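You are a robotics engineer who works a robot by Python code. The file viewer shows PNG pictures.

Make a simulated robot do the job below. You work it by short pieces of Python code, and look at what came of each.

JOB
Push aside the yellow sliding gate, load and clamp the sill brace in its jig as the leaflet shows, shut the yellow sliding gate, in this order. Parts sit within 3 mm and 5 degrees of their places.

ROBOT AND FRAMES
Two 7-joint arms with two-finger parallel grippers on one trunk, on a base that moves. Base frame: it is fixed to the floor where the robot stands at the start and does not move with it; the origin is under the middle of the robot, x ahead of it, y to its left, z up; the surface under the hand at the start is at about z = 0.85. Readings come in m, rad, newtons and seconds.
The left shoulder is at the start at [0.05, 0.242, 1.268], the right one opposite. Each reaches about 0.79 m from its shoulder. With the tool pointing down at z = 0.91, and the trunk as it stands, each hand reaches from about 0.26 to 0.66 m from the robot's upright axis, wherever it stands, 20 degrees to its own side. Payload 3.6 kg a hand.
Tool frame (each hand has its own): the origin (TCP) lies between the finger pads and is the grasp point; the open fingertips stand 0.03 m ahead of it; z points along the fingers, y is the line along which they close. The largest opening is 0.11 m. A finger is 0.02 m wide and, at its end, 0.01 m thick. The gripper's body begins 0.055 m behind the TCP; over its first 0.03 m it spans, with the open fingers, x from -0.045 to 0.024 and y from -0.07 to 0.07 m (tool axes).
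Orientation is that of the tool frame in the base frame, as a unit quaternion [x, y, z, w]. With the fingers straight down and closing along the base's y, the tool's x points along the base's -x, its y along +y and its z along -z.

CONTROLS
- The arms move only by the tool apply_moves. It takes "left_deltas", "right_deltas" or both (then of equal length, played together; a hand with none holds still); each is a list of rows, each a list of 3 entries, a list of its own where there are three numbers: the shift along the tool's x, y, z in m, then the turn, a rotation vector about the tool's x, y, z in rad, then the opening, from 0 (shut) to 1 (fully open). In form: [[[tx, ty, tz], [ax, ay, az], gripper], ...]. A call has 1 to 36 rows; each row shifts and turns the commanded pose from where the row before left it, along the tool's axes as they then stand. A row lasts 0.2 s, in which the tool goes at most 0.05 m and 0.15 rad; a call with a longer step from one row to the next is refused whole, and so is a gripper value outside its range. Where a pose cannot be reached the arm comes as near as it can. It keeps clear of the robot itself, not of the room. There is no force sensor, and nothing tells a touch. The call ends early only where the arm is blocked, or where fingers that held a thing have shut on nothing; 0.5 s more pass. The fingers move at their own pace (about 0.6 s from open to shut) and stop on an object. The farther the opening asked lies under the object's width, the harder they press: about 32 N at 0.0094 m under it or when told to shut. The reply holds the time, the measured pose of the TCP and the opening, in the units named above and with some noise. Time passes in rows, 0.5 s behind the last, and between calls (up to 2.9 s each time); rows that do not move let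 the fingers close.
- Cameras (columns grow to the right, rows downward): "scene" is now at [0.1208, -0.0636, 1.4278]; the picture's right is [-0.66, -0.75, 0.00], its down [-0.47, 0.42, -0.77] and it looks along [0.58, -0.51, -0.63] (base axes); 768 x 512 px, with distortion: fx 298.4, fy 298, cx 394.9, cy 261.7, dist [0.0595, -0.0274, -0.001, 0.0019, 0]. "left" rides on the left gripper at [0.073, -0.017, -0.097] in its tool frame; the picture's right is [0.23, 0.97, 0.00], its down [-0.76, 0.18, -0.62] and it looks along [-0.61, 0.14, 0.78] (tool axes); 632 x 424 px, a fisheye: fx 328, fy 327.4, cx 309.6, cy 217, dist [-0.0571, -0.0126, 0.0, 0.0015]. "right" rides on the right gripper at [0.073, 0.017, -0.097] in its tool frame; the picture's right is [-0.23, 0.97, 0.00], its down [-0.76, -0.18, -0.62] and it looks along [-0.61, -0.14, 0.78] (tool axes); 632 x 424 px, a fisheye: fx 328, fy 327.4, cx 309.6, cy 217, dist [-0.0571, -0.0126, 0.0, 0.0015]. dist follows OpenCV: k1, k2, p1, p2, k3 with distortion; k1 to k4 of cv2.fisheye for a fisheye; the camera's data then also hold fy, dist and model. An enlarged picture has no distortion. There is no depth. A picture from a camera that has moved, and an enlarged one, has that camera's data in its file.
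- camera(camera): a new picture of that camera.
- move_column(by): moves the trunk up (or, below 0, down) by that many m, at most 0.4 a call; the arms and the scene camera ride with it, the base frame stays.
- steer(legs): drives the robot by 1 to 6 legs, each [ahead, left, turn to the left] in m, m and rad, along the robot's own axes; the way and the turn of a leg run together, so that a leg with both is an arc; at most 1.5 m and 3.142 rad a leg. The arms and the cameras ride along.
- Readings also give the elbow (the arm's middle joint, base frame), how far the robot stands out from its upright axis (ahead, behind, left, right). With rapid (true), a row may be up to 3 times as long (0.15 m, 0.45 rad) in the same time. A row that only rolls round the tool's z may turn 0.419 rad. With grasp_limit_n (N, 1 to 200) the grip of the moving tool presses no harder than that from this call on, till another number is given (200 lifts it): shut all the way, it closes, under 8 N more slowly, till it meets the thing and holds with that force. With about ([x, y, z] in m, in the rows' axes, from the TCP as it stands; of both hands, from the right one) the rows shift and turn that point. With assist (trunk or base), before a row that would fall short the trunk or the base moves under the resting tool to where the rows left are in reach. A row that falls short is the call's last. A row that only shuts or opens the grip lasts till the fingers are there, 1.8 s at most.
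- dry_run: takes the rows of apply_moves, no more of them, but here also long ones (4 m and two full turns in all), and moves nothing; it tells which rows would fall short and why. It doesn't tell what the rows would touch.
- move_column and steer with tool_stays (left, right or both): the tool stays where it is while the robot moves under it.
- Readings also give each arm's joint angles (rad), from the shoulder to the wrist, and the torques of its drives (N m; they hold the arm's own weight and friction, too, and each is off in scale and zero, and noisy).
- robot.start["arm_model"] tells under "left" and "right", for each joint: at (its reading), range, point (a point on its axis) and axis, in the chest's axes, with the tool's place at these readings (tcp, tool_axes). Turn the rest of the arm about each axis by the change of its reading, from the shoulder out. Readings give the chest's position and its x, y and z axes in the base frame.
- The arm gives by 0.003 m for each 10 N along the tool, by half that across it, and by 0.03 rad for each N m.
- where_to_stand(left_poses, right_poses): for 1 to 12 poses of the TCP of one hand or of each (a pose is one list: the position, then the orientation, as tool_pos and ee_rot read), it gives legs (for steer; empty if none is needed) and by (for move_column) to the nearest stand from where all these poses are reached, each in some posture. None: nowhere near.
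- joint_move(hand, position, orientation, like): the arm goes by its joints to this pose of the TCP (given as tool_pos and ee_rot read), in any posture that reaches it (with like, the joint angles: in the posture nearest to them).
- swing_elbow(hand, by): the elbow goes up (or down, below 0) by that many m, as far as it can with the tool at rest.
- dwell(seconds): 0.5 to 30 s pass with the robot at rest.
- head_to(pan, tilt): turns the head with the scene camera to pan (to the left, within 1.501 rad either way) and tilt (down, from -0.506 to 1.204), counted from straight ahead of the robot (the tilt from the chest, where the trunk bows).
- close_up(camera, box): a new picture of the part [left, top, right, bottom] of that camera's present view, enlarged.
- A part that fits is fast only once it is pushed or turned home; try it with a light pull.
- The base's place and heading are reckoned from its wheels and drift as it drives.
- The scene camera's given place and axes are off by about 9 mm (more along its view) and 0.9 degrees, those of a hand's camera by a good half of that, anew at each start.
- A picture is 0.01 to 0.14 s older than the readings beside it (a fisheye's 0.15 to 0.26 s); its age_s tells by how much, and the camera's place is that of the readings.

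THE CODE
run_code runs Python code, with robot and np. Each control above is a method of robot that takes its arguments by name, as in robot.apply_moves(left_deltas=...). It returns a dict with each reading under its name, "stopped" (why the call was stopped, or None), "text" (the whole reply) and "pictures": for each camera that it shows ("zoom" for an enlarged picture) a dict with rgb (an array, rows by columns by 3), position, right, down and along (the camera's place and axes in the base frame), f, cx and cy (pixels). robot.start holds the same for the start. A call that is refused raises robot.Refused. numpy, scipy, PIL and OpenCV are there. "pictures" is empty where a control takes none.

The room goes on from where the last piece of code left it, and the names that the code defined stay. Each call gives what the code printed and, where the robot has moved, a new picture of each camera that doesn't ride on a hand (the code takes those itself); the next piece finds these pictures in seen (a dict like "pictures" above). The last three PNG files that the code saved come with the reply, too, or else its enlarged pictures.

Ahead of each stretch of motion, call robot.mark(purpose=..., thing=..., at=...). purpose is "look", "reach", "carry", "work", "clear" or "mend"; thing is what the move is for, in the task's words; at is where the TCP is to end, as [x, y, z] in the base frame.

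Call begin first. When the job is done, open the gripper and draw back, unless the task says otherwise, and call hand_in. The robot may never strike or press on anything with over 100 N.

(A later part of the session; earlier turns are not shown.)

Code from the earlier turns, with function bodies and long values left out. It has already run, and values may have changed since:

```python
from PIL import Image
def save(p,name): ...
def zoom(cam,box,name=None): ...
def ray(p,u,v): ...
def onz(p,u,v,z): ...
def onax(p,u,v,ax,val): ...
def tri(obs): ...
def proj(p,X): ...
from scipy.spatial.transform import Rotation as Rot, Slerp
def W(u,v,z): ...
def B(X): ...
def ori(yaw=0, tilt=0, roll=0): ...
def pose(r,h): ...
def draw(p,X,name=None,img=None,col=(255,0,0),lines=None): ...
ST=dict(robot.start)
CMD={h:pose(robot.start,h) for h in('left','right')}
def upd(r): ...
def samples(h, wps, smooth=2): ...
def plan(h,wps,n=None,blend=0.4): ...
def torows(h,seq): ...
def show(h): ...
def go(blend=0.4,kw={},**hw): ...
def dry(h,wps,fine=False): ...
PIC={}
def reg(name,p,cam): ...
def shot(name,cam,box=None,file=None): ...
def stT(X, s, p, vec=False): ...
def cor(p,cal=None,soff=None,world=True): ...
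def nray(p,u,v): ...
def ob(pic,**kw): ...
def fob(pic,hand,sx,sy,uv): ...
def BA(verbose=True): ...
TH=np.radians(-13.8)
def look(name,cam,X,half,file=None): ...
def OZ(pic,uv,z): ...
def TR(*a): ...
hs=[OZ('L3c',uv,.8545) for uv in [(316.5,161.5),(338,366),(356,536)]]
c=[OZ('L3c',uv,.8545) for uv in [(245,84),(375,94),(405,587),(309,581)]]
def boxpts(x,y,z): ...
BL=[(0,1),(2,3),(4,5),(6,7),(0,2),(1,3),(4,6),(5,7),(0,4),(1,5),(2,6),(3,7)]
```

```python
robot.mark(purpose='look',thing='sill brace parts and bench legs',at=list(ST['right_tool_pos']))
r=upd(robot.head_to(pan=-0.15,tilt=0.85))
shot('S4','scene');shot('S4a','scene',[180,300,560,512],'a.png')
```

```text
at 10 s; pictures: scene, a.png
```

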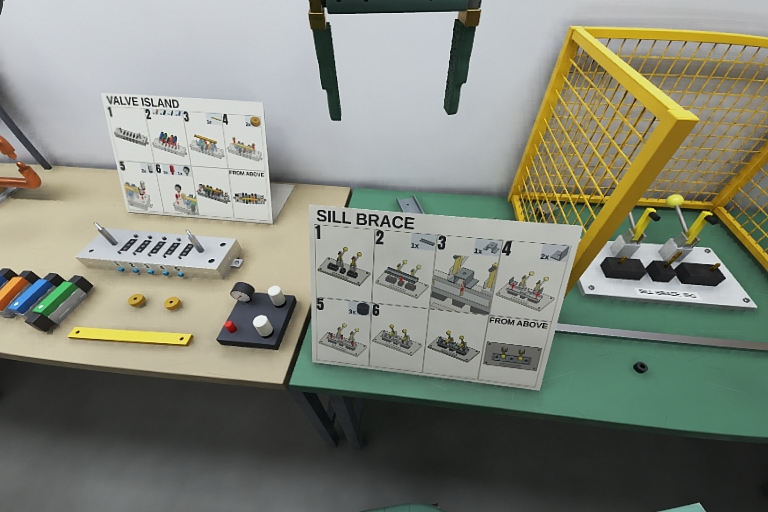

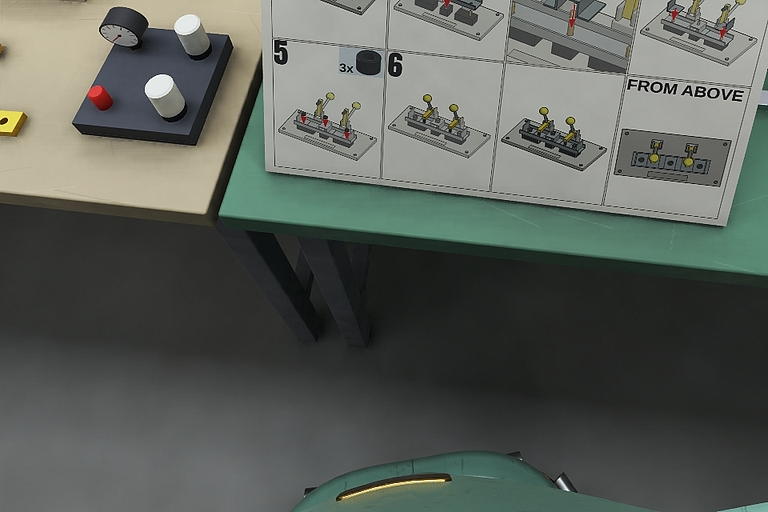

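```python
print('legs',OZ('S4a',(349,348),0),OZ('S4a',(368,349),0),OZ('S4a',(299,342),0),OZ('S4a',(318,343),0))
print('edge',OZ('S4a',(220,217),.852),OZ('S4a',(700,271),.852))
def wts(h,*ps):
    r=robot.where_to_stand(**{h+'_poses':[list(p)+list(o.as_quat()) for p,o in ps]});return r['text'].replace('\n',' ')
for n,p,o in [('chan',W(.775,.016,.887),ori(22.4)),('chan t20',W(.765,.012,.887),ori(22.4,20)),('ringB',W(.765,.14,.885),ori(0,20)),('angA',W(.772,-.163,.90),ori(-51,20))]:
    for h in('left','right'): print(n,h,wts(h,(p,o)))
for x in(.66,.7,.74,.78,.82,.86,.9):
    print(x,end=' ');dry('left',[(np.array([x,.242,.89]),Rot.from_quat([0,1,0,0]))])
shot('S4j','scene',[575,185,765,315],'a.png');shot('S4l','scene',[300,195,590,395],'b.png');shot('S4n','scene',[580,325,708,410])
```

```text
legs [0.366  0.2051 0.    ] [0.3683 0.1674 0.    ] [0.3655 0.3061 0.    ] [0.3679 0.2681 0.    ]
edge [0.3141 0.2269 0.852 ] [ 0.3141 -0.1933  0.852 ]
chan left legs: [[0.15, -0.15, 0.0], [0.0, 0.0, -0.524]] by: -0.1
chan right legs: [[0.075, 0.0, 0.0], [0.0, 0.0, 0.524]] by: -0.2
chan t20 left legs: [[0.15, -0.15, 0.0], [0.0, 0.0, -0.262]] by: -0.1
chan t20 right legs: [[0.075, 0.0, 0.0], [0.0, 0.0, 0.262]] by: -0.1
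ringB left legs: [[0.15, -0.075, 0.0], [0.0, 0.0, -0.262]] by: -0.1
ringB right legs: [[0.075, 0.075, 0.0], [0.0, 0.0, 0.262]] by: -0.2
angA left legs: [[0.15, -0.15, 0.0], [0.0, 0.0, -0.524]] by: -0.1
angA right legs: [[0.15, -0.075, 0.0]] by: -0.1
0.66 left hand would fall short: row 1 (row 1: the arm is stretched; short by 0.067 m and 0.0 rad; the last pose is in reach with the trunk moved by -0.2 m; with assist the robot looks for a place from which the rows are in reach)
0.7 left hand would fall short: row 1 (row 1: the arm is stretched; short by 0.138 m and 0.0 rad; the last pose is in reach with the trunk moved by -0.15 m; with assist the robot looks for a place from which the rows are in reach)
0.74 left hand would fall short: row 1 (row 1: the arm is stretched; short by 0.207 m and 0.0 rad; the last pose is in reach with the trunk moved by -0.25 m; with assist the robot looks for a place from which the rows are in reach)
0.78 left hand would fall short: row 1 (row 1: the arm is stretched; short by 0.27 m and 0.0 rad; no clear posture reaches the last pose from here; it does with the base 0.1 m ahead and 0.0 to the left and the trunk moved by -0.3; with assist the robot looks for a place from which the rows are in reach)
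0.82 left hand would fall short: row 1 (row 1: the arm is stretched; short by 0.332 m and 0.0 rad; no clear posture reaches the last pose from here; it does with the base 0.2 m ahead and 0.0 to the left and the trunk moved by -0.15; with assist the robot looks for a place from which the rows are in reach)
0.86 left hand would fall short: row 1 (row 1: the arm is stretched; short by 0.39 m and 0.0 rad; no clear posture reaches the last pose from here; it does with the base 0.2 m ahead and 0.0 to the left and the trunk moved by -0.3; with assist the robot looks for a place from which the rows are in reach)
0.9 left hand would fall short: row 1 (row 1: the arm is stretched; short by 0.442 m and 0.0 rad; no clear posture reaches the last pose from here; it does with the base 0.2 m ahead and 0.0 to the left and the trunk moved by -0.3; with assist the robot looks for a place from which the rows are in reach)
at 10 s; pictures: scene, a.png, b.png
```

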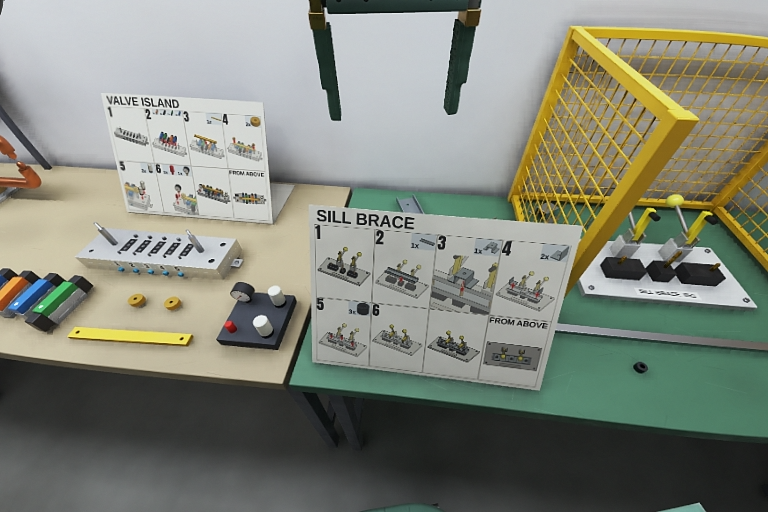

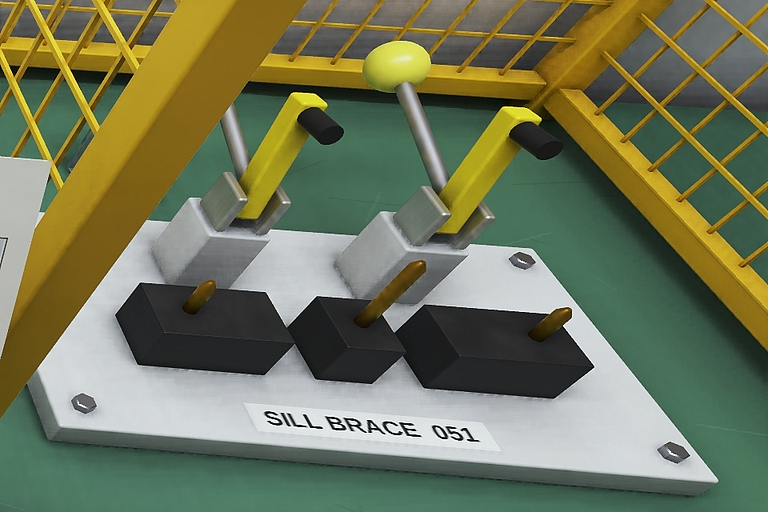

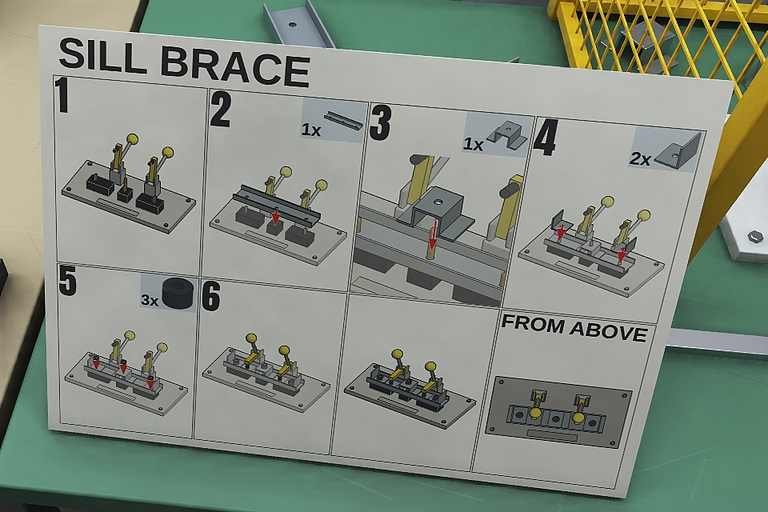

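```python
shot('R4a','right',[0,0,632,10],'a.png');shot('R4b','right',[40,0,330,10],'b.png')
print({k:PIC['R4a'][k] for k in('f','cx','cy')},{k:PIC['R4b'][k] for k in('f','cx','cy')})
Image.fromarray(PIC['Rz2']['rgb'][0:320,0:320].astype(np.uint8)).resize((800,800),Image.BICUBIC).save('c.png')
```

```text
{'f': 147.3, 'cx': 315.8, 'cy': 315.8} {'f': 284.6, 'cx': 610.1, 'cy': 610.1}
at 10 s; pictures: a.png, b.png, c.png
```

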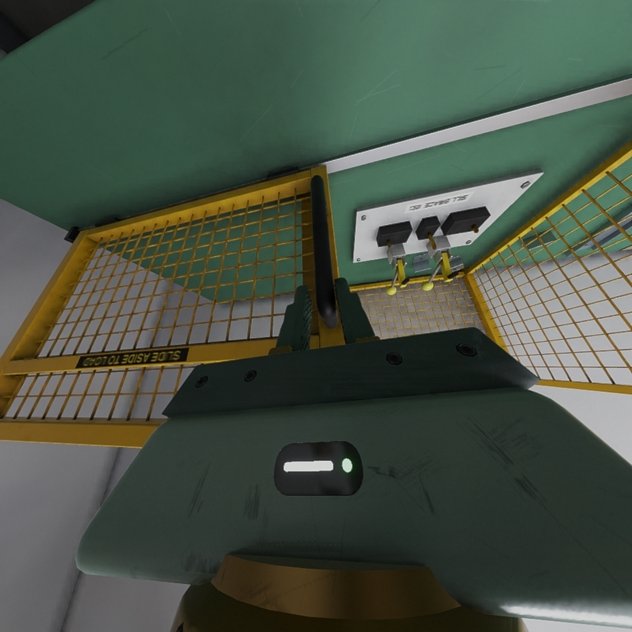

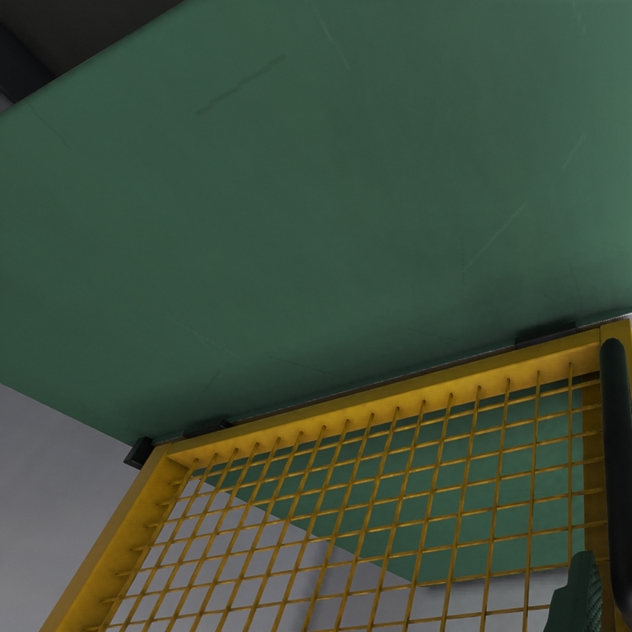

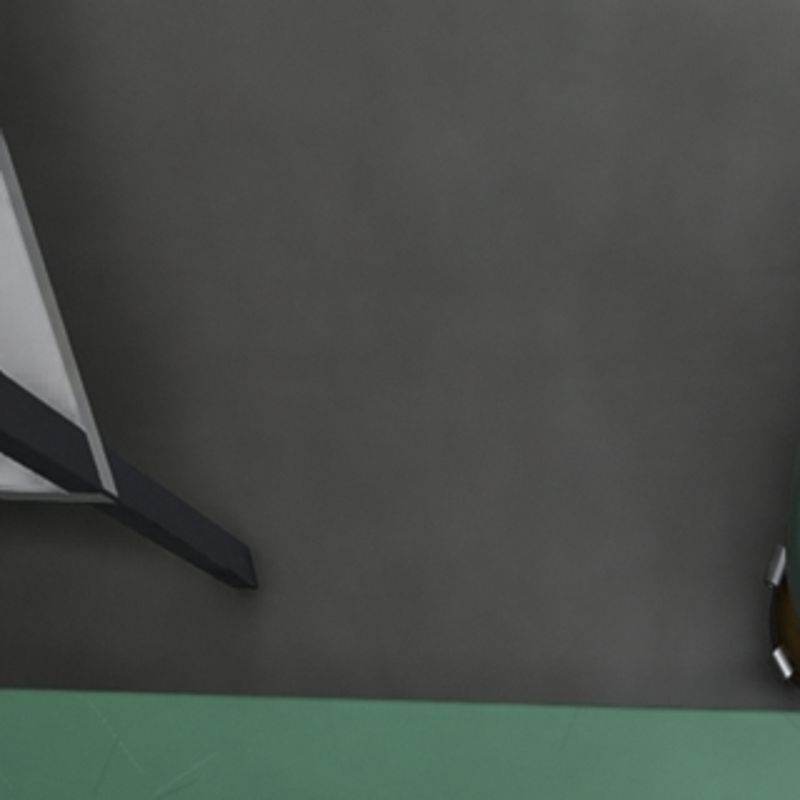

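```python
ob('S4j',boltFL=(85,402),boltFR=(675,451),boltBR=(524,259),pinL=(213,281),pinM=(424,262),pinR=(570,309),bLFL=(141,331),bLFR=(294,342),bLBL=(141,283),bMFL=(340,345),bMFR=(407,352),bMBL=(318,297),bRFL=(459,356),bRFR=(594,367),bRBL=(424,306),labR=(500,451),ballR=(397,66),padL=(331,134),padR=(549,149))
ob('S4l',leafTL=(38,25),leafTR=(733,79),leafBR=(626,497))
robot.mark(purpose='look',thing='room for the base and third ring',at=list(ST['right_tool_pos']))
r=upd(robot.head_to(pan=-1.5,tilt=0.55))
shot('S5','scene');shot('S5a','scene',[400,100,768,400],'a.png')
```

```text
at 12 s; pictures: scene, a.png
```

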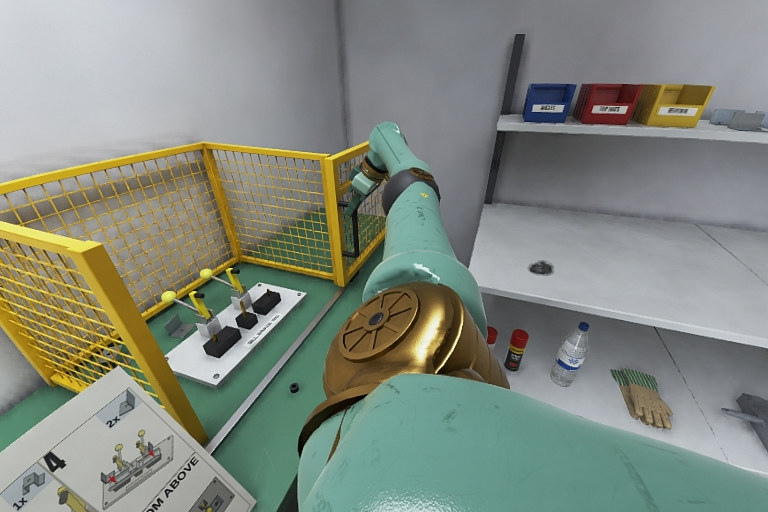

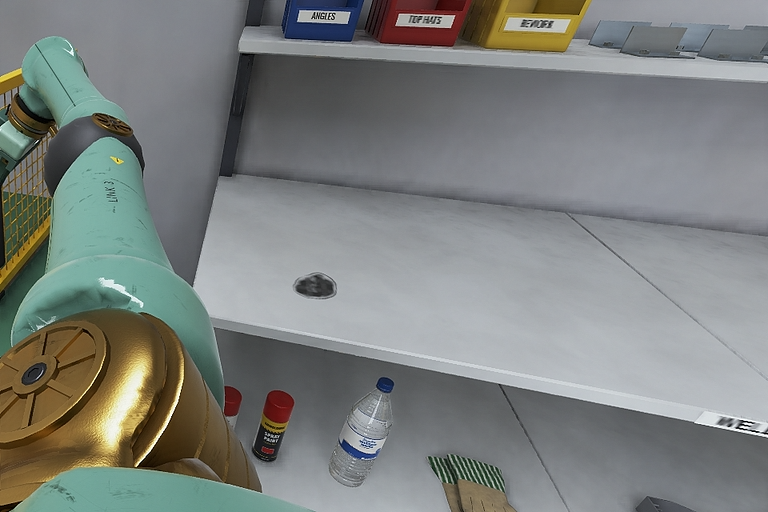

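```python
shot('S5j','scene',[150,255,320,395],'a.png');shot('S5n','scene',[230,345,358,430],'b.png');shot('S5h','scene',[70,290,200,390],'c.png')
AM=robot.start['arm_model']
def chestT(st=None):
    st=st or ST; M=np.array(st['chest axes']).T;u_,_,vt=np.linalg.svd(M);return np.array(st['chest position']),u_@vt
def rod(a,t):
    a=np.array(a);a=a/np.linalg.norm(a);K=np.array([[0,-a[2],a[1]],[a[2],0,-a[0]],[-a[1],a[0],0]]);return np.eye(3)+np.sin(t)*K+(1-np.cos(t))*K@K
def FK(h,q,ch=None):
    m=AM[h];t,R=ch or chestT();t=t.copy();P=[];A=[]
    for i in range(7):
        p=np.array(m['point'][i]);P.append(t+R@p);A.append(R@np.array(m['axis'][i]))
        Q=rod(m['axis'][i],q[i]-m['at'][i]);t=t+R@(p-Q@p);R=R@Q
    return t+R@np.array(m['tcp']),R@np.array(m['tool_axes']).T,np.array(P),np.array(A)
def IK(h,q,p,R,ch=None,w=None,it=30):
    q=np.array(q,float);lo,hi=np.array(AM[h]['range']).T;w=np.ones(7) if w is None else w
    for k in range(it):
        t,M,P,A=FK(h,q,ch);e=np.r_[p-t,(R*Rot.from_matrix(M).inv()).as_rotvec()]
        if np.linalg.norm(e)<2e-4:break
        J=np.vstack([np.cross(A,t-P).T,A.T]);ww=w.copy()
        for _ in range(3):
            d=ww*(J.T@np.linalg.solve((J*ww)@J.T+1e-4*np.eye(6),e));bad=((q+d>hi)&(d>0))|((q+d<lo)&(d<0))
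            if not bad.any():break
            ww[bad]=0
        q=np.clip(q+d*min(1,0.08/max(1e-9,abs(d).max())),lo,hi)
    return q,np.linalg.norm(e)
seq=[PIC[n]['st'] for n in('R0','R1','R2','R3')]
for a,b in zip(seq,seq[1:]):
    q=a['right_joint angles'];(p0,R0_),(p1,R1_)=pose(a,'right'),pose(b,'right');sl=Slerp([0,1],Rot.concatenate([R0_,R1_]))
    for s in np.linspace(0,1,30): q,e=IK('right',q,p0+s*(p1-p0),sl(s),chestT(b))
    f=FK('right',b['right_joint angles'],chestT(b))
    print(np.round(q,2),b['right_joint angles'],'elbow',FK('right',q,chestT(b))[2][3],b['right_elbow'],'fk err',f[0]-p1)
print('side bench',OZ('S5',(482,286),.85),OZ('S5',(767,339),.85),OZ('S5',(484,204),.85),OZ('S5',(470,262),.85))
```

```text
[ 0.36  2.38 -0.1   2.49  2.12 -1.02  1.36] [0.386, 2.311, -0.086, 2.494, 2.119, -1.112, 1.408] elbow [ 0.0143 -0.46    1.4918] [0.0132, -0.4735, 1.4753] fk err [-0.0022 -0.0007  0.0009]
[ 0.13  2.21 -0.09  2.47  1.78 -1.03  1.54] [0.152, 2.215, -0.112, 2.475, 1.778, -1.016, 1.527] elbow [ 0.0681 -0.4946  1.4538] [0.0646, -0.4947, 1.4542] fk err [-0.002  -0.0019  0.0002]
[ 1.13  1.63 -0.78  0.4   2.26 -1.6  -0.56] [1.112, 1.606, -0.675, 0.372, 2.18, -1.63, -0.557] elbow [ 0.0639 -0.5542  1.2842] [0.0671, -0.5533, 1.285] fk err [ 0.0004 -0.0006  0.0015]
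side bench [ 0.0602 -0.9679  0.85  ] [-0.6741 -0.9723  0.85  ] [ 0.1202 -1.7936  0.85  ] [ 0.1172 -1.1157  0.85  ]
at 12 s; pictures: a.png, b.png, c.png
```

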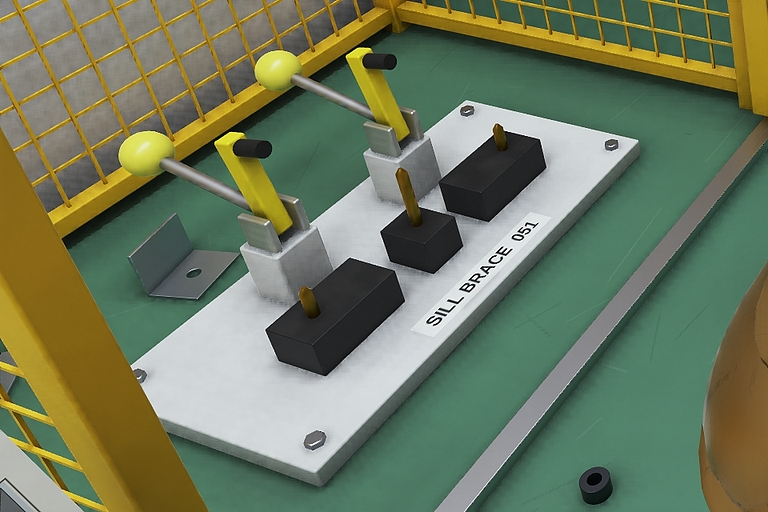

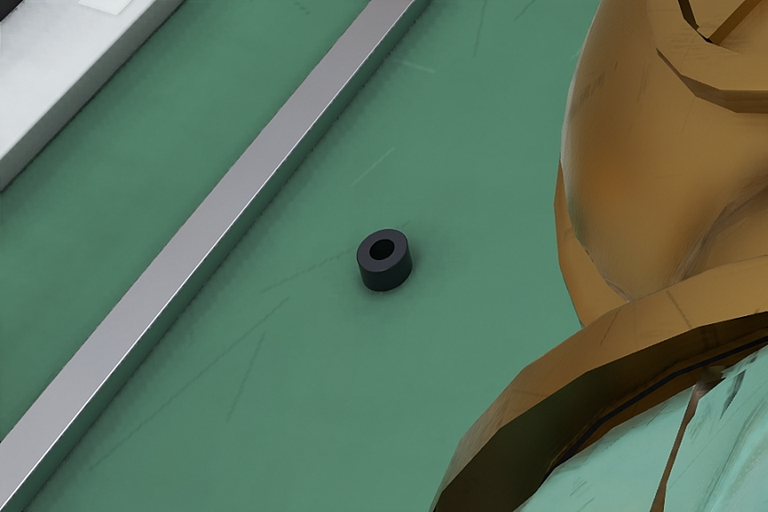

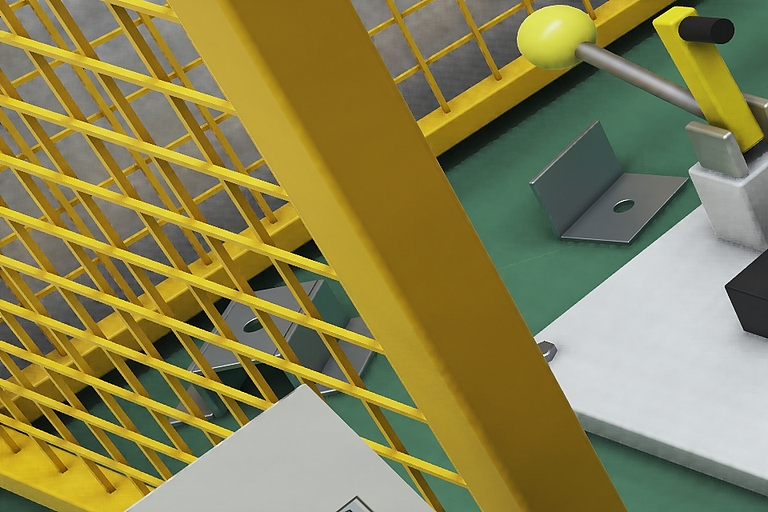

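```python
ob('S5j',boltFL=(314,439),boltFR=(611,143.5),boltBR=(467,109),pinL=(304,288),pinM=(400,167.5),pinR=(497,124),bLFL=(313,344),bLFR=(396,271),bLBL=(265,330),bLBR=(351,259),bMFL=(425,245),bMFR=(455,217),bMBL=(381,234),bRFL=(480,192),bRFR=(540,140),bRBL=(439,183),labR=(549,217),labL=(432,338),ballR=(278,71),ballL=(146,153),angBhole=(194,272.5),ringA=(594.5,480))
ob('S5n',ringA=(382.5,249.5));ob('S5h',angBhole=(624,206.5),leafTR=(304,384),ballL=(557,37),angBtl=(530,182),angBtr=(599,121),angBfl=(628,241),angBfr=(688,178))
ob('L3b',angBtl=(403,405),angBtr=(199,363),angBfl=(461,222),angBfr=(259,180),angBhole=(395,276));ob('R3b',angBtl=(307,348),angBtr=(197,374),angBfr=(189,268))
BA()
# obstacles in bench frame: (lo,hi)
OB={'table':((.314,-1.4,.78),(.98,1.6,.852)),'wall':((.99,-2,0),(1.2,2,3)),'cageL':((.498,-.283,.85),(.948,-.252,1.274)),'cageR':((.498,-.825,.85),(.948,-.795,1.274)),
 'cageB':((.928,-.825,.85),(.948,-.252,1.274)),'gate':((.472,-1.36,.85),(.50,-.772,1.274)),'handle':((.42,-.80,.98),(.48,-.775,1.16)),'side':((-1.2,-1.8,0),(.125,-.93,.88)),
 'plate':((.577,-.717,.85),(.762,-.36,.866)),'blocks':((.63,-.655,.85),(.67,-.421,.8955)),'beige':((.36,.25,.85),(.98,1.6,.94)),'leaf2':((.70,.40,.85),(.9,.95,1.14))}
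CAPS={}
for n,v in(('L',-.4825),('R',-.5936)):
    CAPS['arm'+n]=((.722,v,.92),(.722,v,.995),.011);CAPS['pad'+n]=((.699,v,.993),(.72,v,.993),.0075);CAPS['ball'+n]=((.8125,v,.961),(.8126,v,.961),.0175);CAPS['rod'+n]=((.722,v,.92),(.8125,v,.961),.006)
    OB['post'+n]=((.70,v-.017,.85),(.742,v+.017,.93))
def boxsurf(x,y,z,st=.012):
    g=[np.linspace(a,b,max(2,int(np.ceil((b-a)/st))+1)) for a,b in(x,y,z)];P=np.array(np.meshgrid(*g)).reshape(3,-1).T
    return P[(np.isin(P[:,0],x).astype(int)+np.isin(P[:,1],y)+np.isin(P[:,2],z))>=1]
BODY=np.vstack([boxsurf((-.024,.024),(-.056,.056),(-.10,-.055)),boxsurf((-.045,-.024),(-.022,.022),(-.11,-.063))])
def dists(P,r,skip=()):
    P=B(P);out={}
    for k,(lo,hi) in OB.items():
        if k in skip: continue
        d=np.maximum(np.array(lo)-P,P-np.array(hi));out[k]=(np.linalg.norm(np.maximum(d,0),axis=1)+np.minimum(d.max(1),0)-r).min()
    for k,(a,b,rr) in CAPS.items():
        if k in skip: continue
        a,b=np.array(a),np.array(b);t=np.clip((P-a)@(b-a)/((b-a)@(b-a)),0,1);out[k]=(np.linalg.norm(P-a-t[:,None]*(b-a),axis=1)-rr-r).min()
    a,b=np.array([.354,.852]),np.array([.508,1.117]);Q=P[:,[0,2]];t=np.clip((Q-a)@(b-a)/((b-a)@(b-a)),0,1)
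    out['leaf']=(np.hypot(np.linalg.norm(Q-a-t[:,None]*(b-a),axis=1),np.maximum(0,np.maximum(-.228-P[:,1],P[:,1]-.197)))-r).min()
    return out
HELD={'left':None,'right':None}
def clear(h,q,ch,gap,p=None,R=None):
    t,M,P,A=FK(h,q,ch);t=t if p is None else p;M=M if R is None else R.as_matrix();T=lambda X:t+np.array(X)@M.T;s=-1 if h=='left' else 1
    lin=lambda a,b,n:np.linspace(a,b,n)
    parts={'shoulder':(P[1:2],.095),'upper':(lin(P[1],P[3],8),np.linspace(.075,.055,8)),'elbow':(P[3:4],.065),'fore':(lin(P[3],P[5],8),.055),'wrist':(lin(P[5],P[6],3),.048),
     'flange':(T([[0,0,-.11],[0,0,-.135]]),.039),'cam':(T([[.08,s*.019,-.107],[.09,s*.021,-.12],[.055,s*.012,-.135]]),.021),'body':(T(BODY),0),
     'fingers':(T([[x,sy*(gap/2+w),z] for x in(-.01,.01) for sy in(-1,1) for z,ww in((.03,.009),(.02,.01),(.008,.013),(-.01,.013),(-.03,.014),(-.05,.016)) for w in(0,ww)]),0)}
    if HELD[h] is not None: parts['held']=(T(HELD[h]),0)
    out={}
    for n,(X,r) in parts.items():
        for k,d in dists(X,r,('table','blocks') if n=='held' else ()).items(): out[n,k]=d
    return out
def chest_at(u,v,hd,z=1.27,fw=.0275,pitch=.0837):
    Rz=Rot.from_euler('z',TH+np.radians(hd));return W(u,v,0)+Rz.apply([fw,0,z]),(Rz*Rot.from_euler('y',pitch)).as_matrix()
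def sim(h,wps,q=None,ch=None,start=None,top=5,blend=.4,pr=True):
    ch=ch or chestT();q=np.array(ST[h+'_joint angles'] if q is None else q);keep=CMD[h]
    if start is not None: CMD[h]=start
    seq=plan(h,wps,blend=blend);CMD[h]=keep;worst={};emax=0;lo,hi=np.array(AM[h]['range']).T;jm=np.ones(7)*9;dq=0
    for i,(p,R,g) in enumerate(seq):
        q0=q;q,e=IK(h,q,p,R,ch);emax=max(emax,e);jm=np.minimum(jm,np.minimum(q-lo,hi-q));dq=max(dq,abs(q-q0).max())
        for k,d in clear(h,q,ch,g*.11,p,R).items():
            if d<worst.get(k,(9,))[0]: worst[k]=(d,i)
    if pr: print(h,len(seq),'rows ikerr %.4f dq %.2f'%(emax,dq),'q',np.round(q,2),'margin',np.round(jm,2),'elbow',B(FK(h,q,ch)[2][3]),'\n    ',', '.join('%s-%s %.0f@%d'%(k[0],k[1],v[0]*1000,v[1]) for k,v in sorted(worst.items(),key=lambda kv:kv[1][0])[:top]))
    return q
def fkpose(h,q,ch): t,M,_,_=FK(h,q,ch);return t,Rot.from_matrix(M)
qL=ST['left_joint angles']
for hd in(-15,-25,-35):
    ch=chest_at(.15,-.14,hd);s=fkpose('left',qL,ch);print(hd,B(s[0]))
    q=sim('left',[(W(.74,0.0,1.20),ori(22,8),.075),(W(.776,.016,.886),ori(22.4,8))],qL,ch,s)
```

```text
scene [  3.8639  -2.7791  -2.3549   4.2358  -9.2577 -18.7305] sd [0.8 0.8 0.6 1.1 1.3 0.5]
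left [ 3.3985  0.3445 -1.1537 -3.6672 -0.9445  0.5139] sd [0.3 0.6 0.9 2.8 1.6 1.6]
right [ -4.9441   3.2919   6.9863   0.1241   3.1787 -15.7447] sd [0.3 0.5 0.9 1.5 1.6 1.1]
FG [0.0095 0.0011 0.0297] SOFF {0: array([0., 0., 0.])}
ringA [ 0.4191 -0.4187  0.8596] [0.7 1.  1.7]
boltFR [ 0.595  -0.6967  0.8691] [0.9 1.  1.1]
pinR [ 0.649  -0.6335  0.9191] [0.9 1.  1.1]
pinM [ 0.6484 -0.5384  0.9462] [0.8 0.8 1. ]
boltBR [ 0.7429 -0.6954  0.869 ] [1.2 1.2 1.2]
boltFL [ 0.5928 -0.3805  0.8691] [0.9 0.9 1.2]
pinL [ 0.6477 -0.4432  0.9192] [0.9 1.  1.1]
plBL [ 0.756  -0.3625  0.8643] [3.8 3.1 4.5]
leafTR [ 0.5032 -0.2254  1.1147] [1.  0.6 1.1]
hathole [ 0.8635 -0.3433  0.8803] [1.7 1.3 1.7]
leafBR [ 0.3531 -0.2247  0.8548] [1.4 1.8 3.8]
leafTL [0.5072 0.1947 1.1147] [1.6 1.  1.2]
bRFR [ 0.6292 -0.654   0.8942] [1.  1.  1.1]
bRFL [ 0.6291 -0.5826  0.8943] [1.  1.  1.1]
bRBL [ 0.6673 -0.5822  0.8942] [1.1 1.  1.1]
bMFR [ 0.6286 -0.5537  0.8943] [0.9 0.9 1. ]
bMFL [ 0.6289 -0.5221  0.8942] [0.9 0.9 1. ]
bMBL [ 0.6628 -0.5185  0.898 ] [ 7.  10.2  9. ]
bLFR [ 0.6281 -0.4936  0.8946] [0.9 0.9 1.1]
bLFL [ 0.6284 -0.421   0.8941] [1.  1.1 1.1]
bLBL [ 0.6633 -0.4202  0.8983] [7.  8.1 8.4]
bLBR [ 0.6667 -0.4935  0.8944] [1.1 1.  1.1]
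labR [ 0.587  -0.6034  0.8651] [1.  1.  1.2]
labL [ 0.5852 -0.473   0.8651] [1.  1.  1.2]
ballR [ 0.812  -0.5928  0.9588] [1.5 1.2 1.4]
ballL [ 0.8113 -0.4806  0.9589] [1.4 1.2 1.3]
padR [ 0.6935 -0.5933  0.9922] [1.2 1.  1.2]
padL [ 0.6926 -0.4821  0.9914] [1.2 1.1 1.2]
angBhole [ 0.8087 -0.4736  0.8522] [1.2 1.1 1.4]
boltBL [ 0.7408 -0.3796  0.8692] [1.7 1.5 1.2]
angBtl [ 0.8211 -0.4462  0.8888] [1.4 1.3 1.5]
angBtr [ 0.8317 -0.4921  0.8887] [1.4 1.3 1.5]
angBfl [ 0.7832 -0.4545  0.8525] [2.6 3.3 3.5]
angBfr [ 0.7956 -0.5014  0.8513] [1.4 1.3 1.5]
rms 0.8408657530925651 worst [('S4j', 'bLFL', 7.2, np.float64(9.0)), ('S4j', 'bMFL', 2.1, np.float64(2.8)), ('S5j', 'bLFL', 1.8, np.float64(2.4)), ('Rz1', 'boltFR', 1.7, np.float64(2.3)), ('S4l', 'leafTR', 1.6, np.float64(1.8)), ('R1f', 'leafTR', 1.4, np.float64(0.7))]
-15 [ 0.578  -0.3172  1.3113]
left 20 rows ikerr 0.0002 dq 0.12 q [ 1.34  0.65 -1.69  1.15  1.7  -1.35  1.62] margin [0.8  0.32 0.86 0.95 0.01 0.6  0.92] elbow [0.5444 0.176  1.1835] 
     fingers-cageL -14@3, fingers-table 3@19, elbow-leaf 11@19, upper-leaf 21@19, fore-leaf 21@19
-25 [ 0.5407 -0.3888  1.3113]
left 22 rows ikerr 0.0002 dq 0.15 q [ 1.38  0.95 -1.8   1.38  1.68 -1.26  1.73] margin [0.8  0.32 0.76 0.79 0.01 0.6  0.81] elbow [0.5727 0.1906 1.2072] 
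     fingers-cageL -13@5, fingers-table 3@21, body-cageL 33@6, upper-leaf 44@21, elbow-leaf 46@21
-35 [ 0.4916 -0.4529  1.3113]
left 24 rows ikerr 0.0002 dq 0.17 q [ 1.54  1.21 -2.07  1.56  1.66 -1.11  1.78] margin [0.71 0.32 0.49 0.59 0.01 0.6  0.68] elbow [0.5976 0.187  1.2394] 
     fingers-cageL -15@7, fingers-table 3@23, body-cageL 25@8, flange-cageL 56@7, cam-cageL 62@7
at 12 s; pictures: none, as the robot has not moved
```

```python
ob('S4j',bLFL=None,bMFL=None)
for uv in [(410,0),(400,80),(380,140),(366,190),(585,50),(565,120),(540,190),(530,245)]: print(uv,onax(cor('Lz4'),*uv,0,0.02),onax(cor('Lz4'),*uv,0,0.1))
def swivel(h,q,ch,n=40,step=.06):
    # postures along the self-motion
    p,R=fkpose(h,q,ch);out=[np.array(q)];lo,hi=np.array(AM[h]['range']).T
    for sg in(1,-1):
        c=np.array(q,float);prev=None;br=[]
        for i in range(n):
            t,M,P,A=FK(h,c,ch);N=np.linalg.svd(np.vstack([np.cross(A,t-P).T,A.T]))[2][-1]
            N=N*sg*np.sign(N[2]) if prev is None else N*np.sign(N@prev);prev=N
            c2=c+step*N
            if (c2<lo).any() or (c2>hi).any(): break
            c,e=IK(h,c2,p,R,ch);br.append(c)
        out=out+br if sg==1 else br[::-1]+out
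    return out
ch=chest_at(.16,-.41,-40);print('shoulder',B(FK('left',qL,ch)[2][1]))
q,e=IK('left',[1.54,1.21,-2.07,1.56,1.66,-1.11,1.78],W(.776,.016,.886),ori(22.4,8),ch,it=100)
for c in swivel('left',q,ch)[::4]:
    d=clear('left',c,ch,.07);k=min((k for k in d if k[0]!='fingers'),key=d.get);print(np.round(c,2),B(FK('left',c,ch)[2][3]),k,round(d[k],3))
```

```text
(410, 0) [ 0.02   -0.1393  0.6355] [ 0.1    -0.1253  0.8031]
(400, 80) [ 0.02   -0.1514  0.4863] [ 0.1    -0.1348  0.6863]
(380, 140) [ 0.02   -0.198   0.2743] [ 0.1    -0.1713  0.5203]
(366, 190) [ 0.02   -0.2596 -0.041 ] [ 0.1    -0.2195  0.2734]
(585, 50) [0.02   0.1089 0.683 ] [0.1    0.069  0.8403]
(565, 120) [0.02   0.1469 0.5604] [0.1    0.0988 0.7444]
(540, 190) [0.02   0.2041 0.3368] [0.1    0.1436 0.5692]
(530, 245) [0.02   0.3193 0.0132] [0.1    0.2338 0.3158]
shoulder [ 0.3515 -0.2548  1.2686]
[ 2.95  2.39 -2.25  1.28  1.26 -1.9   0.86] [ 0.4685 -0.053   1.0594] ('elbow', 'leaf') -0.06
[ 2.82  2.31 -2.33  1.28  1.36 -1.78  0.9 ] [ 0.4644 -0.0295  1.0824] ('elbow', 'leaf') -0.045
[ 2.69  2.22 -2.4   1.28  1.46 -1.65  0.92] [ 0.4646 -0.0102  1.1088] ('fore', 'leaf') -0.05
[ 2.55  2.13 -2.46  1.28  1.54 -1.5   0.93] [0.469  0.0041 1.137 ] ('fore', 'leaf') -0.044
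[ 2.41  2.04 -2.49  1.28  1.63 -1.36  0.93] [0.4769 0.0131 1.1654] ('fore', 'leaf') -0.019
[ 2.25  1.96 -2.5   1.28  1.71 -1.22  0.92] [0.4874 0.0169 1.1921] ('fore', 'leaf') 0.006
[ 2.08  1.88 -2.48  1.28  1.79 -1.1   0.89] [0.499  0.0164 1.2152] ('fore', 'leaf') 0.028
[ 1.9   1.82 -2.42  1.28  1.87 -1.    0.87] [0.5098 0.0133 1.2331] ('fore', 'leaf') 0.045
[ 1.71  1.78 -2.32  1.28  1.93 -0.92  0.84] [0.5187 0.0092 1.2461] ('shoulder', 'cageL') 0.051
[ 1.53  1.75 -2.2   1.28  1.98 -0.86  0.81] [0.5259 0.0051 1.2555] ('upper', 'cageL') 0.051
[ 1.34  1.73 -2.07  1.28  2.03 -0.82  0.78] [0.5319 0.0013 1.2625] ('upper', 'cageL') 0.049
[ 1.15  1.71 -1.93  1.28  2.07 -0.78  0.76] [ 0.5368 -0.0022  1.268 ] ('upper', 'cageL') 0.047
[ 0.97  1.71 -1.78  1.28  2.11 -0.75  0.73] [ 0.5412 -0.0055  1.2726] ('upper', 'cageL') 0.046
[ 0.79  1.7  -1.64  1.28  2.15 -0.72  0.71] [ 0.5453 -0.0088  1.2768] ('upper', 'cageL') 0.044
[ 0.61  1.7  -1.49  1.28  2.19 -0.69  0.68] [ 0.5494 -0.0122  1.2805] ('upper', 'cageL') 0.043
[ 0.42  1.71 -1.35  1.28  2.23 -0.66  0.65] [ 0.5536 -0.0159  1.2841] ('upper', 'cageL') 0.041
[ 0.24  1.72 -1.21  1.28  2.28 -0.63  0.62] [ 0.5581 -0.0201  1.2879] ('upper', 'cageL') 0.039
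[ 0.06  1.73 -1.07  1.28  2.35 -0.6   0.58] [ 0.5632 -0.025   1.2917] ('upper', 'cageL') 0.037
[-0.11  1.75 -0.94  1.28  2.43 -0.57  0.52] [ 0.5691 -0.031   1.2957] ('upper', 'cageL') 0.035
[-0.28  1.77 -0.84  1.28  2.53 -0.53  0.45] [ 0.5759 -0.0383  1.2998] ('upper', 'cageL') 0.032
at 12 s; pictures: none, as the robot has not moved
```

```python
def tip(u,v,z,R,back=0.03):
    # TCP for fingertip centre at bench point
    return W(u,v,z)-R.apply([0,0,back])
CH=boxsurf((-.125,.125),(-.027,.027),(.017,.035),.025)
def trial(u0,v0,hd,dv):
    print('=====',u0,v0,hd)
    ch=chest_at(u0,v0,hd);ch2=chest_at(u0,v0+dv,hd);q=np.array(qL);print(B(FK('left',q,ch)[2][1]),B(fkpose('left',q,ch)[0]))
    def S(name,w,c=ch,held=None):
        nonlocal q;print(name,end=' ');HELD['left']=held;q=sim('left',w,q,c,fkpose('left',q,c));HELD['left']=None
    o=ori(22.4,8)
    S('toChan',[(W(.5,-.4,1.36),ori(-20,5),.075),(W(.62,-.12,1.35),o),(W(.75,0.0,1.20),o),(tip(.7815,.018,.856,o),o)])
    o2=ori(-90,8)
    S('chanPlace',[(W(.76,0.0,1.22),o,.053),(W(.58,-.1,1.36),ori(-30,8)),(W(.50,-.3,1.36),ori(-60,8)),(W(.53,-.5,1.33),o2),(W(.62,-.538,1.12),o2),(tip(.648,-.538,.96,o2),o2),(tip(.648,-.538,.90,o2),o2)],held=CH)
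    S('up',[(W(.62,-.538,1.12),o2)])
    o3=ori(36,6)
    S('hat',[(W(.78,-.42,1.10),o3,.06),(tip(.8635,-.343,.93,o3),o3),(tip(.8635,-.343,.872,o3),o3)],ch2)
    o4=ori(-90,6)
    S('hatPlace',[(tip(.86,-.346,.93,o3),o3),(W(.80,-.40,1.09),o3),(W(.64,-.538,1.09),o4),(tip(.648,-.538,.92,o4),o4)],ch2)
    o5=ori(-103.5,32)
    S('angB',[(W(.648,-.538,1.08),o4),(tip(.80,-.43,1.02,ori(-103.5,15)),ori(-103.5,15),.03),(tip(.83,-.445,.91,o5),o5),(tip(.825,-.462,.872,o5),o5)],ch2)
    o6=ori(0,32)
    S('angBPlace',[(tip(.83,-.44,.90,o5),o5),(tip(.74,-.40,.96,ori(-60,20)),ori(-60,20)),(tip(.64,-.426,.97,o6),o6),(tip(.64,-.426,.92,o6),o6)],ch2)
    S('up',[(W(.58,-.56,1.2),ori(0,20))],ch2)
    o7=ori(-51,20)
    S('angA',[(W(.52,-.33,1.36),ori(-10,10)),(W(.62,-.12,1.35),o7),(W(.75,-.13,1.15),o7),(tip(.778,-.171,.872,o7),o7)])
    o8=ori(0,20)
    S('angAPlace',[(W(.75,-.13,1.15),o7),(W(.62,-.12,1.35),o7),(W(.52,-.33,1.36),ori(-10,10)),(W(.53,-.5,1.3),o8),(tip(.648,-.65,.98,o8),o8),(tip(.648,-.65,.92,o8),o8)])
    o9=ori(30,20)
    S('ringB',[(W(.53,-.5,1.3),o8),(W(.52,-.33,1.36),ori(-10,10)),(W(.62,-.12,1.35),o9),(W(.74,.1,1.15),o9),(tip(.777,.14,.856,o9),o9)])
trial(.16,-.44,-30,-.2)
trial(.16,-.40,-40,-.18)
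```

```text
===== 0.16 -0.44 -30
[ 0.3217 -0.2539  1.2686] [ 0.5275 -0.7219  1.3113]
toChan left 32 rows ikerr 0.3813 dq 1.55 q [ 1.81  1.44 -2.56  1.11  2.19 -0.84  0.68] margin [0.51 0.33 0.   0.   0.   0.54 0.09] elbow [ 0.5272 -0.018   1.2531] 
     fingers-table 3@31, fingers-gate 10@0, upper-cageL 21@7, wrist-cageL 23@21, fingers-cageR 25@0
chanPlace left 39 rows ikerr 0.2353 dq 0.58 q [ 1.3   0.68 -1.57  1.7   1.7  -1.48  0.43] margin [0.01 0.69 0.01 0.21 0.07 0.01 1.22] elbow [ 0.6205 -0.2258  1.1788] 
     fore-cageL -69@38, upper-cageL -48@38, elbow-cageL -39@38, fingers-blocks 5@38, body-padL 11@38
up left 7 rows ikerr 0.0002 dq 0.11 q [ 1.73  0.71 -1.53  1.9   2.19 -1.81  0.71] margin [1.24 1.09 0.99 0.61 0.67 1.06 2.29] elbow [ 0.6329 -0.2231  1.2877] 
     fore-cageL -68@0, upper-cageL -48@0, elbow-cageL -38@0, body-padL 13@0, body-armL 17@0
hat left 25 rows ikerr 0.0001 dq 0.15 q [ 1.4   1.11 -1.86  0.94  2.03 -1.21  1.33] margin [1.07 1.13 0.71 0.51 0.67 0.96 0.99] elbow [ 0.591  -0.3018  1.2186] 
     elbow-cageL -76@21, upper-cageL -66@21, fore-cageL -66@21, body-cageL 6@23, fingers-table 19@24
hatPlace left 27 rows ikerr 0.0001 dq 0.14 q [ 1.49  1.28 -1.83  2.07  1.71 -1.33  0.16] margin [1.09 1.13 0.71 0.32 0.7  1.01 1.11] elbow [ 0.5646 -0.2579  1.2422] 
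     elbow-cageL -79@2, upper-cageL -69@2, fore-cageL -69@2, fingers-cageL 1@0, body-cageL 6@0
angB left 15 rows ikerr 0.0002 dq 0.21 q [ 1.21  1.02 -1.64  0.74  2.76 -1.4  -1.45] margin [1.21 1.15 0.74 0.36 0.1  1.16 1.55] elbow [ 0.5932 -0.3218  1.1852] 
     elbow-cageL -74@10, fore-cageL -69@9, upper-cageL -65@8, cam-cageL -12@11, wrist-cageL 9@12
angBPlace left 18 rows ikerr 0.0001 dq 0.29 q [ 1.35  1.65 -2.04  2.45  0.69 -1.32  2.14] margin [1.53 0.75 0.52 0.   0.1  1.44 0.87] elbow [ 0.4767 -0.182   1.2552] 
     elbow-cageL -80@2, upper-cageL -70@2, fore-cageL -70@2, cam-cageL -26@3, wrist-cageL -7@3
up left 10 rows ikerr 0.0511 dq 0.36 q [ 2.95  0.96 -2.51  2.5   2.26 -1.57  2.2 ] margin [0.02 0.92 0.02 0.02 0.61 1.21 0.8 ] elbow [ 0.5101 -0.2789  1.4475] 
     fore-cageL -67@2, upper-cageL -40@3, elbow-cageL -26@4, fingers-blocks 27@0, fore-leaf 45@0
angA left 25 rows ikerr 0.1321 dq 0.28 q [ 2.96  2.44 -2.54  1.72  1.58 -1.87 -0.09] margin [0.01 0.13 0.02 0.03 0.08 0.14 0.79] elbow [ 0.3973 -0.0498  1.0432] 
     fore-leaf -53@21, elbow-leaf -10@21, fingers-cageL -5@2, upper-leaf -0@21, body-cageL 15@1
angAPlace left 35 rows ikerr 0.2075 dq 0.72 q [-0.89  2.54  0.75  2.12  1.74 -1.21  2.31] margin [0.01 0.02 0.03 0.25 0.01 0.24 0.19] elbow [ 0.6049 -0.2334  1.4009] 
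     fore-leaf -55@1, elbow-leaf -6@0, upper-leaf 4@0, upper-cageL 9@34, fingers-blocks 21@34
ringB left 34 rows ikerr 0.0727 dq 0.27 q [ 1.4   1.5  -2.32  0.89  2.39 -0.58  0.36] margin [0.28 0.   0.25 0.22 0.04 0.71 0.48] elbow [ 0.5079 -0.0037  1.2386] 
     fingers-table 1@33, upper-cageL 12@0, fore-cageL 30@0, fore-leaf 37@33, fingers-cageL 47@15
===== 0.16 -0.4 -40
[ 0.3515 -0.2448  1.2686] [ 0.473  -0.7414  1.3113]
toChan left 32 rows ikerr 0.4878 dq 0.32 q [ 2.11  1.41 -1.66  2.51  2.67 -2.38  3.  ] margin [0.54 0.33 0.74 0.   0.   0.48 0.  ] elbow [ 0.6013 -0.0583  1.3003] 
     upper-cageL -2@8, fingers-table 3@31, wrist-cageL 8@27, fore-cageL 9@27, fingers-gate 26@0
chanPlace left 40 rows ikerr 0.1094 dq 0.40 q [-1.15  2.51  0.63  1.85  1.84 -0.77  0.4 ] margin [0.   0.05 0.91 0.   0.01 0.01 0.02] elbow [ 0.6563 -0.2785  1.3329] 
     upper-cageL -39@36, flange-cageL -27@2, cam-cageL -20@3, held-cageL -15@2, body-cageL -15@0
up left 7 rows ikerr 0.0002 dq 0.11 q [-0.74  2.51  0.74  1.97  2.32 -1.11  0.41] margin [0.02 0.06 1.83 0.54 0.54 1.75 2.59] elbow [ 0.6197 -0.2492  1.4305] 
     upper-cageL -37@0, fore-cageL -11@0, elbow-cageL -0@0, body-padL 6@0, fingers-armL 9@0
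hat left 25 rows ikerr 0.0002 dq 0.21 q [-1.15  2.03  0.22  1.2   2.37 -0.8   1.28] margin [0.01 0.07 1.84 0.43 0.49 1.76 1.33] elbow [ 0.641  -0.3069  1.2902] 
     elbow-cageL -36@24, fore-cageL -31@22, upper-cageL -26@24, body-cageL 6@23, fingers-table 19@24
hatPlace left 27 rows ikerr 0.0002 dq 0.23 q [-0.88  2.01  0.33  2.16  1.63 -0.9   0.3 ] margin [0.07 0.37 2.24 0.24 0.51 1.56 1.37] elbow [ 0.6309 -0.2954  1.3266] 
     elbow-cageL -34@0, fore-cageL -30@1, upper-cageL -24@0, fingers-cageL 1@0, body-cageL 6@0
angB left 15 rows ikerr 0.0002 dq 0.23 q [ 0.38  1.02 -0.22  1.05  2.12 -1.65 -1.05] margin [0.32 0.57 2.25 0.27 0.62 1.18 1.95] elbow [ 0.5791 -0.2724  1.1164] 
     elbow-cageL -80@13, upper-cageL -73@9, fore-cageL -70@12, cam-cageL -12@11, wrist-cageL 9@12
angBPlace left 18 rows ikerr 0.0362 dq 0.33 q [-0.78  1.05  0.24  2.47  0.75 -1.62  1.94] margin [0.26 1.24 1.73 0.04 0.67 1.2  1.06] elbow [ 0.4554 -0.1536  1.151 ] 
     elbow-cageL -80@0, fore-cageL -70@10, upper-cageL -70@0, cam-cageL -26@3, fore-leaf -21@16
up left 10 rows ikerr 0.0568 dq 0.49 q [ 1.99  1.16 -1.41  2.5   2.64 -2.43  2.94] margin [0.38 1.26 1.15 0.02 0.22 0.31 0.06] elbow [ 0.6363 -0.3057  1.3225] 
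     elbow-cageL -70@5, fore-cageL -68@4, upper-cageL -63@4, fore-leaf -22@1, elbow-leaf -19@1
angA left 25 rows ikerr 0.2013 dq 0.84 q [ 2.83  2.37 -2.54  1.68  1.53 -1.66 -0.03] margin [0.14 0.19 0.02 0.02 0.   0.33 0.06] elbow [ 0.4533 -0.0313  1.0631] 
     fore-leaf -53@22, elbow-leaf -45@24, upper-leaf -35@24, upper-cageL 1@0, fingers-cageL 2@3
angAPlace left 35 rows ikerr 0.1284 dq 0.45 q [-1.15  2.56  0.88  1.92  1.71 -1.34  2.45] margin [0.01 0.   0.05 0.17 0.01 0.37 0.08] elbow [ 0.6513 -0.2984  1.3423] 
     fore-leaf -52@1, elbow-leaf -43@0, upper-cageL -35@34, upper-leaf -33@0, elbow-cageL 5@34
ringB left 36 rows ikerr 0.0889 dq 0.28 q [ 2.52  2.24 -2.26  1.11  1.33 -1.27  0.7 ] margin [0.03 0.   0.31 0.15 0.06 0.59 0.45] elbow [0.4417 0.0175 1.1229] 
     fore-leaf -47@33, upper-cageL -32@0, elbow-leaf -5@35, fingers-table 1@35, upper-leaf 5@35
at 12 s; pictures: none, as the robot has not moved
```

```python
rng=np.random.default_rng(0)
def postures(h,p,R,ch,n=40,gap=.06,top=4,pr=True):
    lo,hi=np.array(AM[h]['range']).T;out=[]
    for i in range(n):
        q,e=IK(h,rng.uniform(lo+.3,hi-.3),p,R,ch,it=90)
        if e<1e-3:
            d=clear(h,q,ch,gap);k=min((k for k in d if k[0] in('upper','elbow','fore')),key=d.get)
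            out.append((min(d[k],.12)+.1*min(np.minimum(q-lo,hi-q).min(),.5),d[k],k,q))
    out.sort(key=lambda o:-o[0])
    if pr:
        for s,d,k,q in out[:top]: print('   ',np.round(q,2),np.round(B(FK(h,q,ch)[2][3]),3),k,round(d,3))
    return out
KEY={'chan':((.7815,.018,.856),ori(22.4,8)),'angA':((.778,-.171,.872),ori(-51,20)),'ringB':((.777,.14,.856),ori(30,20)),
 'chanP':((.648,-.538,.90),ori(-90,8)),'chanP2':((.648,-.538,.90),ori(90,8)),'angAP':((.648,-.65,.92),ori(0,20)),'angBP':((.648,-.426,.92),ori(0,30)),'hat':((.8635,-.343,.872),ori(36,6)),'angB':((.825,-.462,.872),ori(76.5,-20)),'angBP2':((.648,-.426,.92),ori(180,-20))}
for st_,ks in(((.09,-.06,55),'chan angA ringB'),((.09,-.38,55),'chanP chanP2 angAP hat angB angBP2')):
    ch=chest_at(*st_);print(st_,B(FK('right',ST['right_joint angles'],ch)[2][1]))
    for k in ks.split():
        print(k);X,o=KEY[k];postures('right',tip(*X,o),o,ch)
```

```text
(0.09, -0.06, 55) [ 0.3147 -0.16    1.2687]
chan
    [ 1.72  0.15  2.39  1.33 -1.56 -0.81 -0.64] [0.544 0.053 1.268] ('fore', 'leaf') 0.081
    [1.61 0.05 2.19 1.33 1.32 1.01 2.  ] [0.523 0.072 1.237] ('fore', 'leaf') 0.053
    [ 1.34  1.18 -1.79  1.33 -1.99  1.11 -2.64] [ 0.62  -0.207  1.218] ('elbow', 'cageL') -0.02
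    [ 0.83  1.15 -1.05  1.33  1.61 -1.37  1.13] [ 0.604 -0.224  1.168] ('elbow', 'cageL') -0.037
angA
    [-1.01  2.37 -0.36  1.6   2.04 -0.35  2.25] [ 0.616 -0.123  1.344] ('upper', 'cageL') 0.056
    [ 1.38  0.05  1.92  1.6  -1.04 -1.06  0.42] [0.519 0.059 1.176] ('elbow', 'leaf') -0.005
    [ 0.54  0.14  1.02  1.6   0.12 -2.06  1.37] [ 0.454 -0.078  1.001] ('elbow', 'leaf') -0.053
    [ 0.61  0.09  1.1   1.6  -0.01 -1.98  1.25] [ 0.456 -0.055  1.009] ('elbow', 'leaf') -0.056
ringB
    [ 1.35  0.94 -1.8   1.26  1.47 -0.99  1.25] [ 0.62  -0.134  1.201] ('upper', 'cageL') 0.043
    [ 1.29  0.95 -1.69  1.26 -2.25  1.04 -2.46] [ 0.618 -0.139  1.192] ('upper', 'leaf') 0.039
    [ 1.19  0.95 -1.53  1.26 -2.33  1.1  -2.51] [ 0.614 -0.144  1.178] ('upper', 'leaf') 0.029
    [ 1.66 -0.08  2.35  1.26  1.48  0.68  2.05] [0.491 0.099 1.249] ('fore', 'leaf') 0.036
(0.09, -0.38, 55) [ 0.3147 -0.48    1.2687]
chanP
    [ 0.13  1.95 -1.    2.03 -1.87  0.81 -0.51] [ 0.567 -0.642  1.361] ('fore', 'padL') 0.075
    [-0.73  2.39 -0.72  2.03 -0.19  0.08 -1.45] [ 0.599 -0.47   1.401] ('fore', 'padL') 0.075
    [-0.76  2.41 -0.72  2.03 -2.85 -0.08  1.31] [ 0.599 -0.462  1.399] ('fore', 'padL') 0.075
    [ 0.77 -0.04  1.45  2.03  0.03 -2.36  1.62] [ 0.442 -0.325  1.028] ('elbow', 'cageL') 0.005
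chanP2
    [ 0.41  1.99 -1.36  1.99 -1.42  0.48  2.25] [ 0.542 -0.672  1.366] ('fore', 'padR') 0.075
    [ 0.31  2.   -1.3   1.99  2.01 -0.42 -0.7 ] [ 0.547 -0.662  1.373] ('fore', 'padR') 0.075
    [-0.32  2.15 -0.98  1.99  0.17  0.18  1.01] [ 0.582 -0.578  1.399] ('fore', 'padR') 0.075
    [-0.43  2.19 -0.95  1.99  0.62  0.22  0.58] [ 0.588 -0.557  1.401] ('fore', 'padR') 0.075
angAP
    [2.22 0.83 2.02 2.14 1.89 0.97 0.57] [ 0.614 -0.484  1.36 ] ('fore', 'gate') 0.087
    [-0.53  2.21 -1.25  2.14  2.02  0.69  0.4 ] [ 0.592 -0.549  1.397] ('fore', 'gate') 0.087
    [-0.54  0.25  1.25  2.14  1.38 -2.05  0.84] [ 0.303 -0.675  1.024] ('fore', 'handle') 0.056
    [0.99 0.3  1.95 2.14 1.76 2.2  0.9 ] [ 0.539 -0.366  1.082] ('elbow', 'cageL') 0.018
hat
    [ 0.79  0.95 -0.53  0.83  1.53 -1.61  0.47] [ 0.599 -0.501  1.138] ('fore', 'cageL') 0.018
    [ 0.75  0.9  -0.36  0.83  1.43 -1.68  0.47] [ 0.593 -0.495  1.126] ('fore', 'cageL') 0.018
    [ 0.88  1.01 -0.78  0.83  1.66 -1.52  0.47] [ 0.605 -0.506  1.155] ('fore', 'cageL') 0.018
    [ 0.84  0.98 -0.67  0.83  1.61 -1.56  0.47] [ 0.603 -0.504  1.147] ('fore', 'cageL') 0.018
angB
    [ 0.65  0.66  0.35  0.87  0.86 -2.33 -0.22] [ 0.564 -0.469  1.08 ] ('fore', 'cageB') 0.031
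    [ 1.37  1.14 -1.91  0.87  2.12 -1.57 -0.15] [ 0.621 -0.516  1.216] ('fore', 'cageB') 0.031
    [ 0.68  0.59  0.49  0.87  0.67 -2.32 -0.31] [ 0.56  -0.453  1.076] ('fore', 'cageB') 0.031
    [ 0.68  0.59  0.49  0.87  0.67 -2.31 -0.31] [ 0.56  -0.453  1.076] ('fore', 'cageB') 0.031
angBP2
    [-0.15  1.89 -0.59  2.3   1.04 -1.03 -0.77] [ 0.586 -0.618  1.343] ('fore', 'cageL') 0.088
    [ 0.21  1.78 -0.86  2.3  -2.67  1.16  1.64] [ 0.576 -0.647  1.314] ('elbow', 'gate') 0.087
    [ 0.28  1.77 -0.91  2.3  -2.67  1.18  1.62] [ 0.575 -0.65   1.31 ] ('elbow', 'gate') 0.083
    [-0.76  2.55 -0.48  2.3   0.27 -0.57  0.24] [ 0.584 -0.419  1.416] ('fore', 'cageL') 0.085
at 12 s; pictures: none, as the robot has not moved
```

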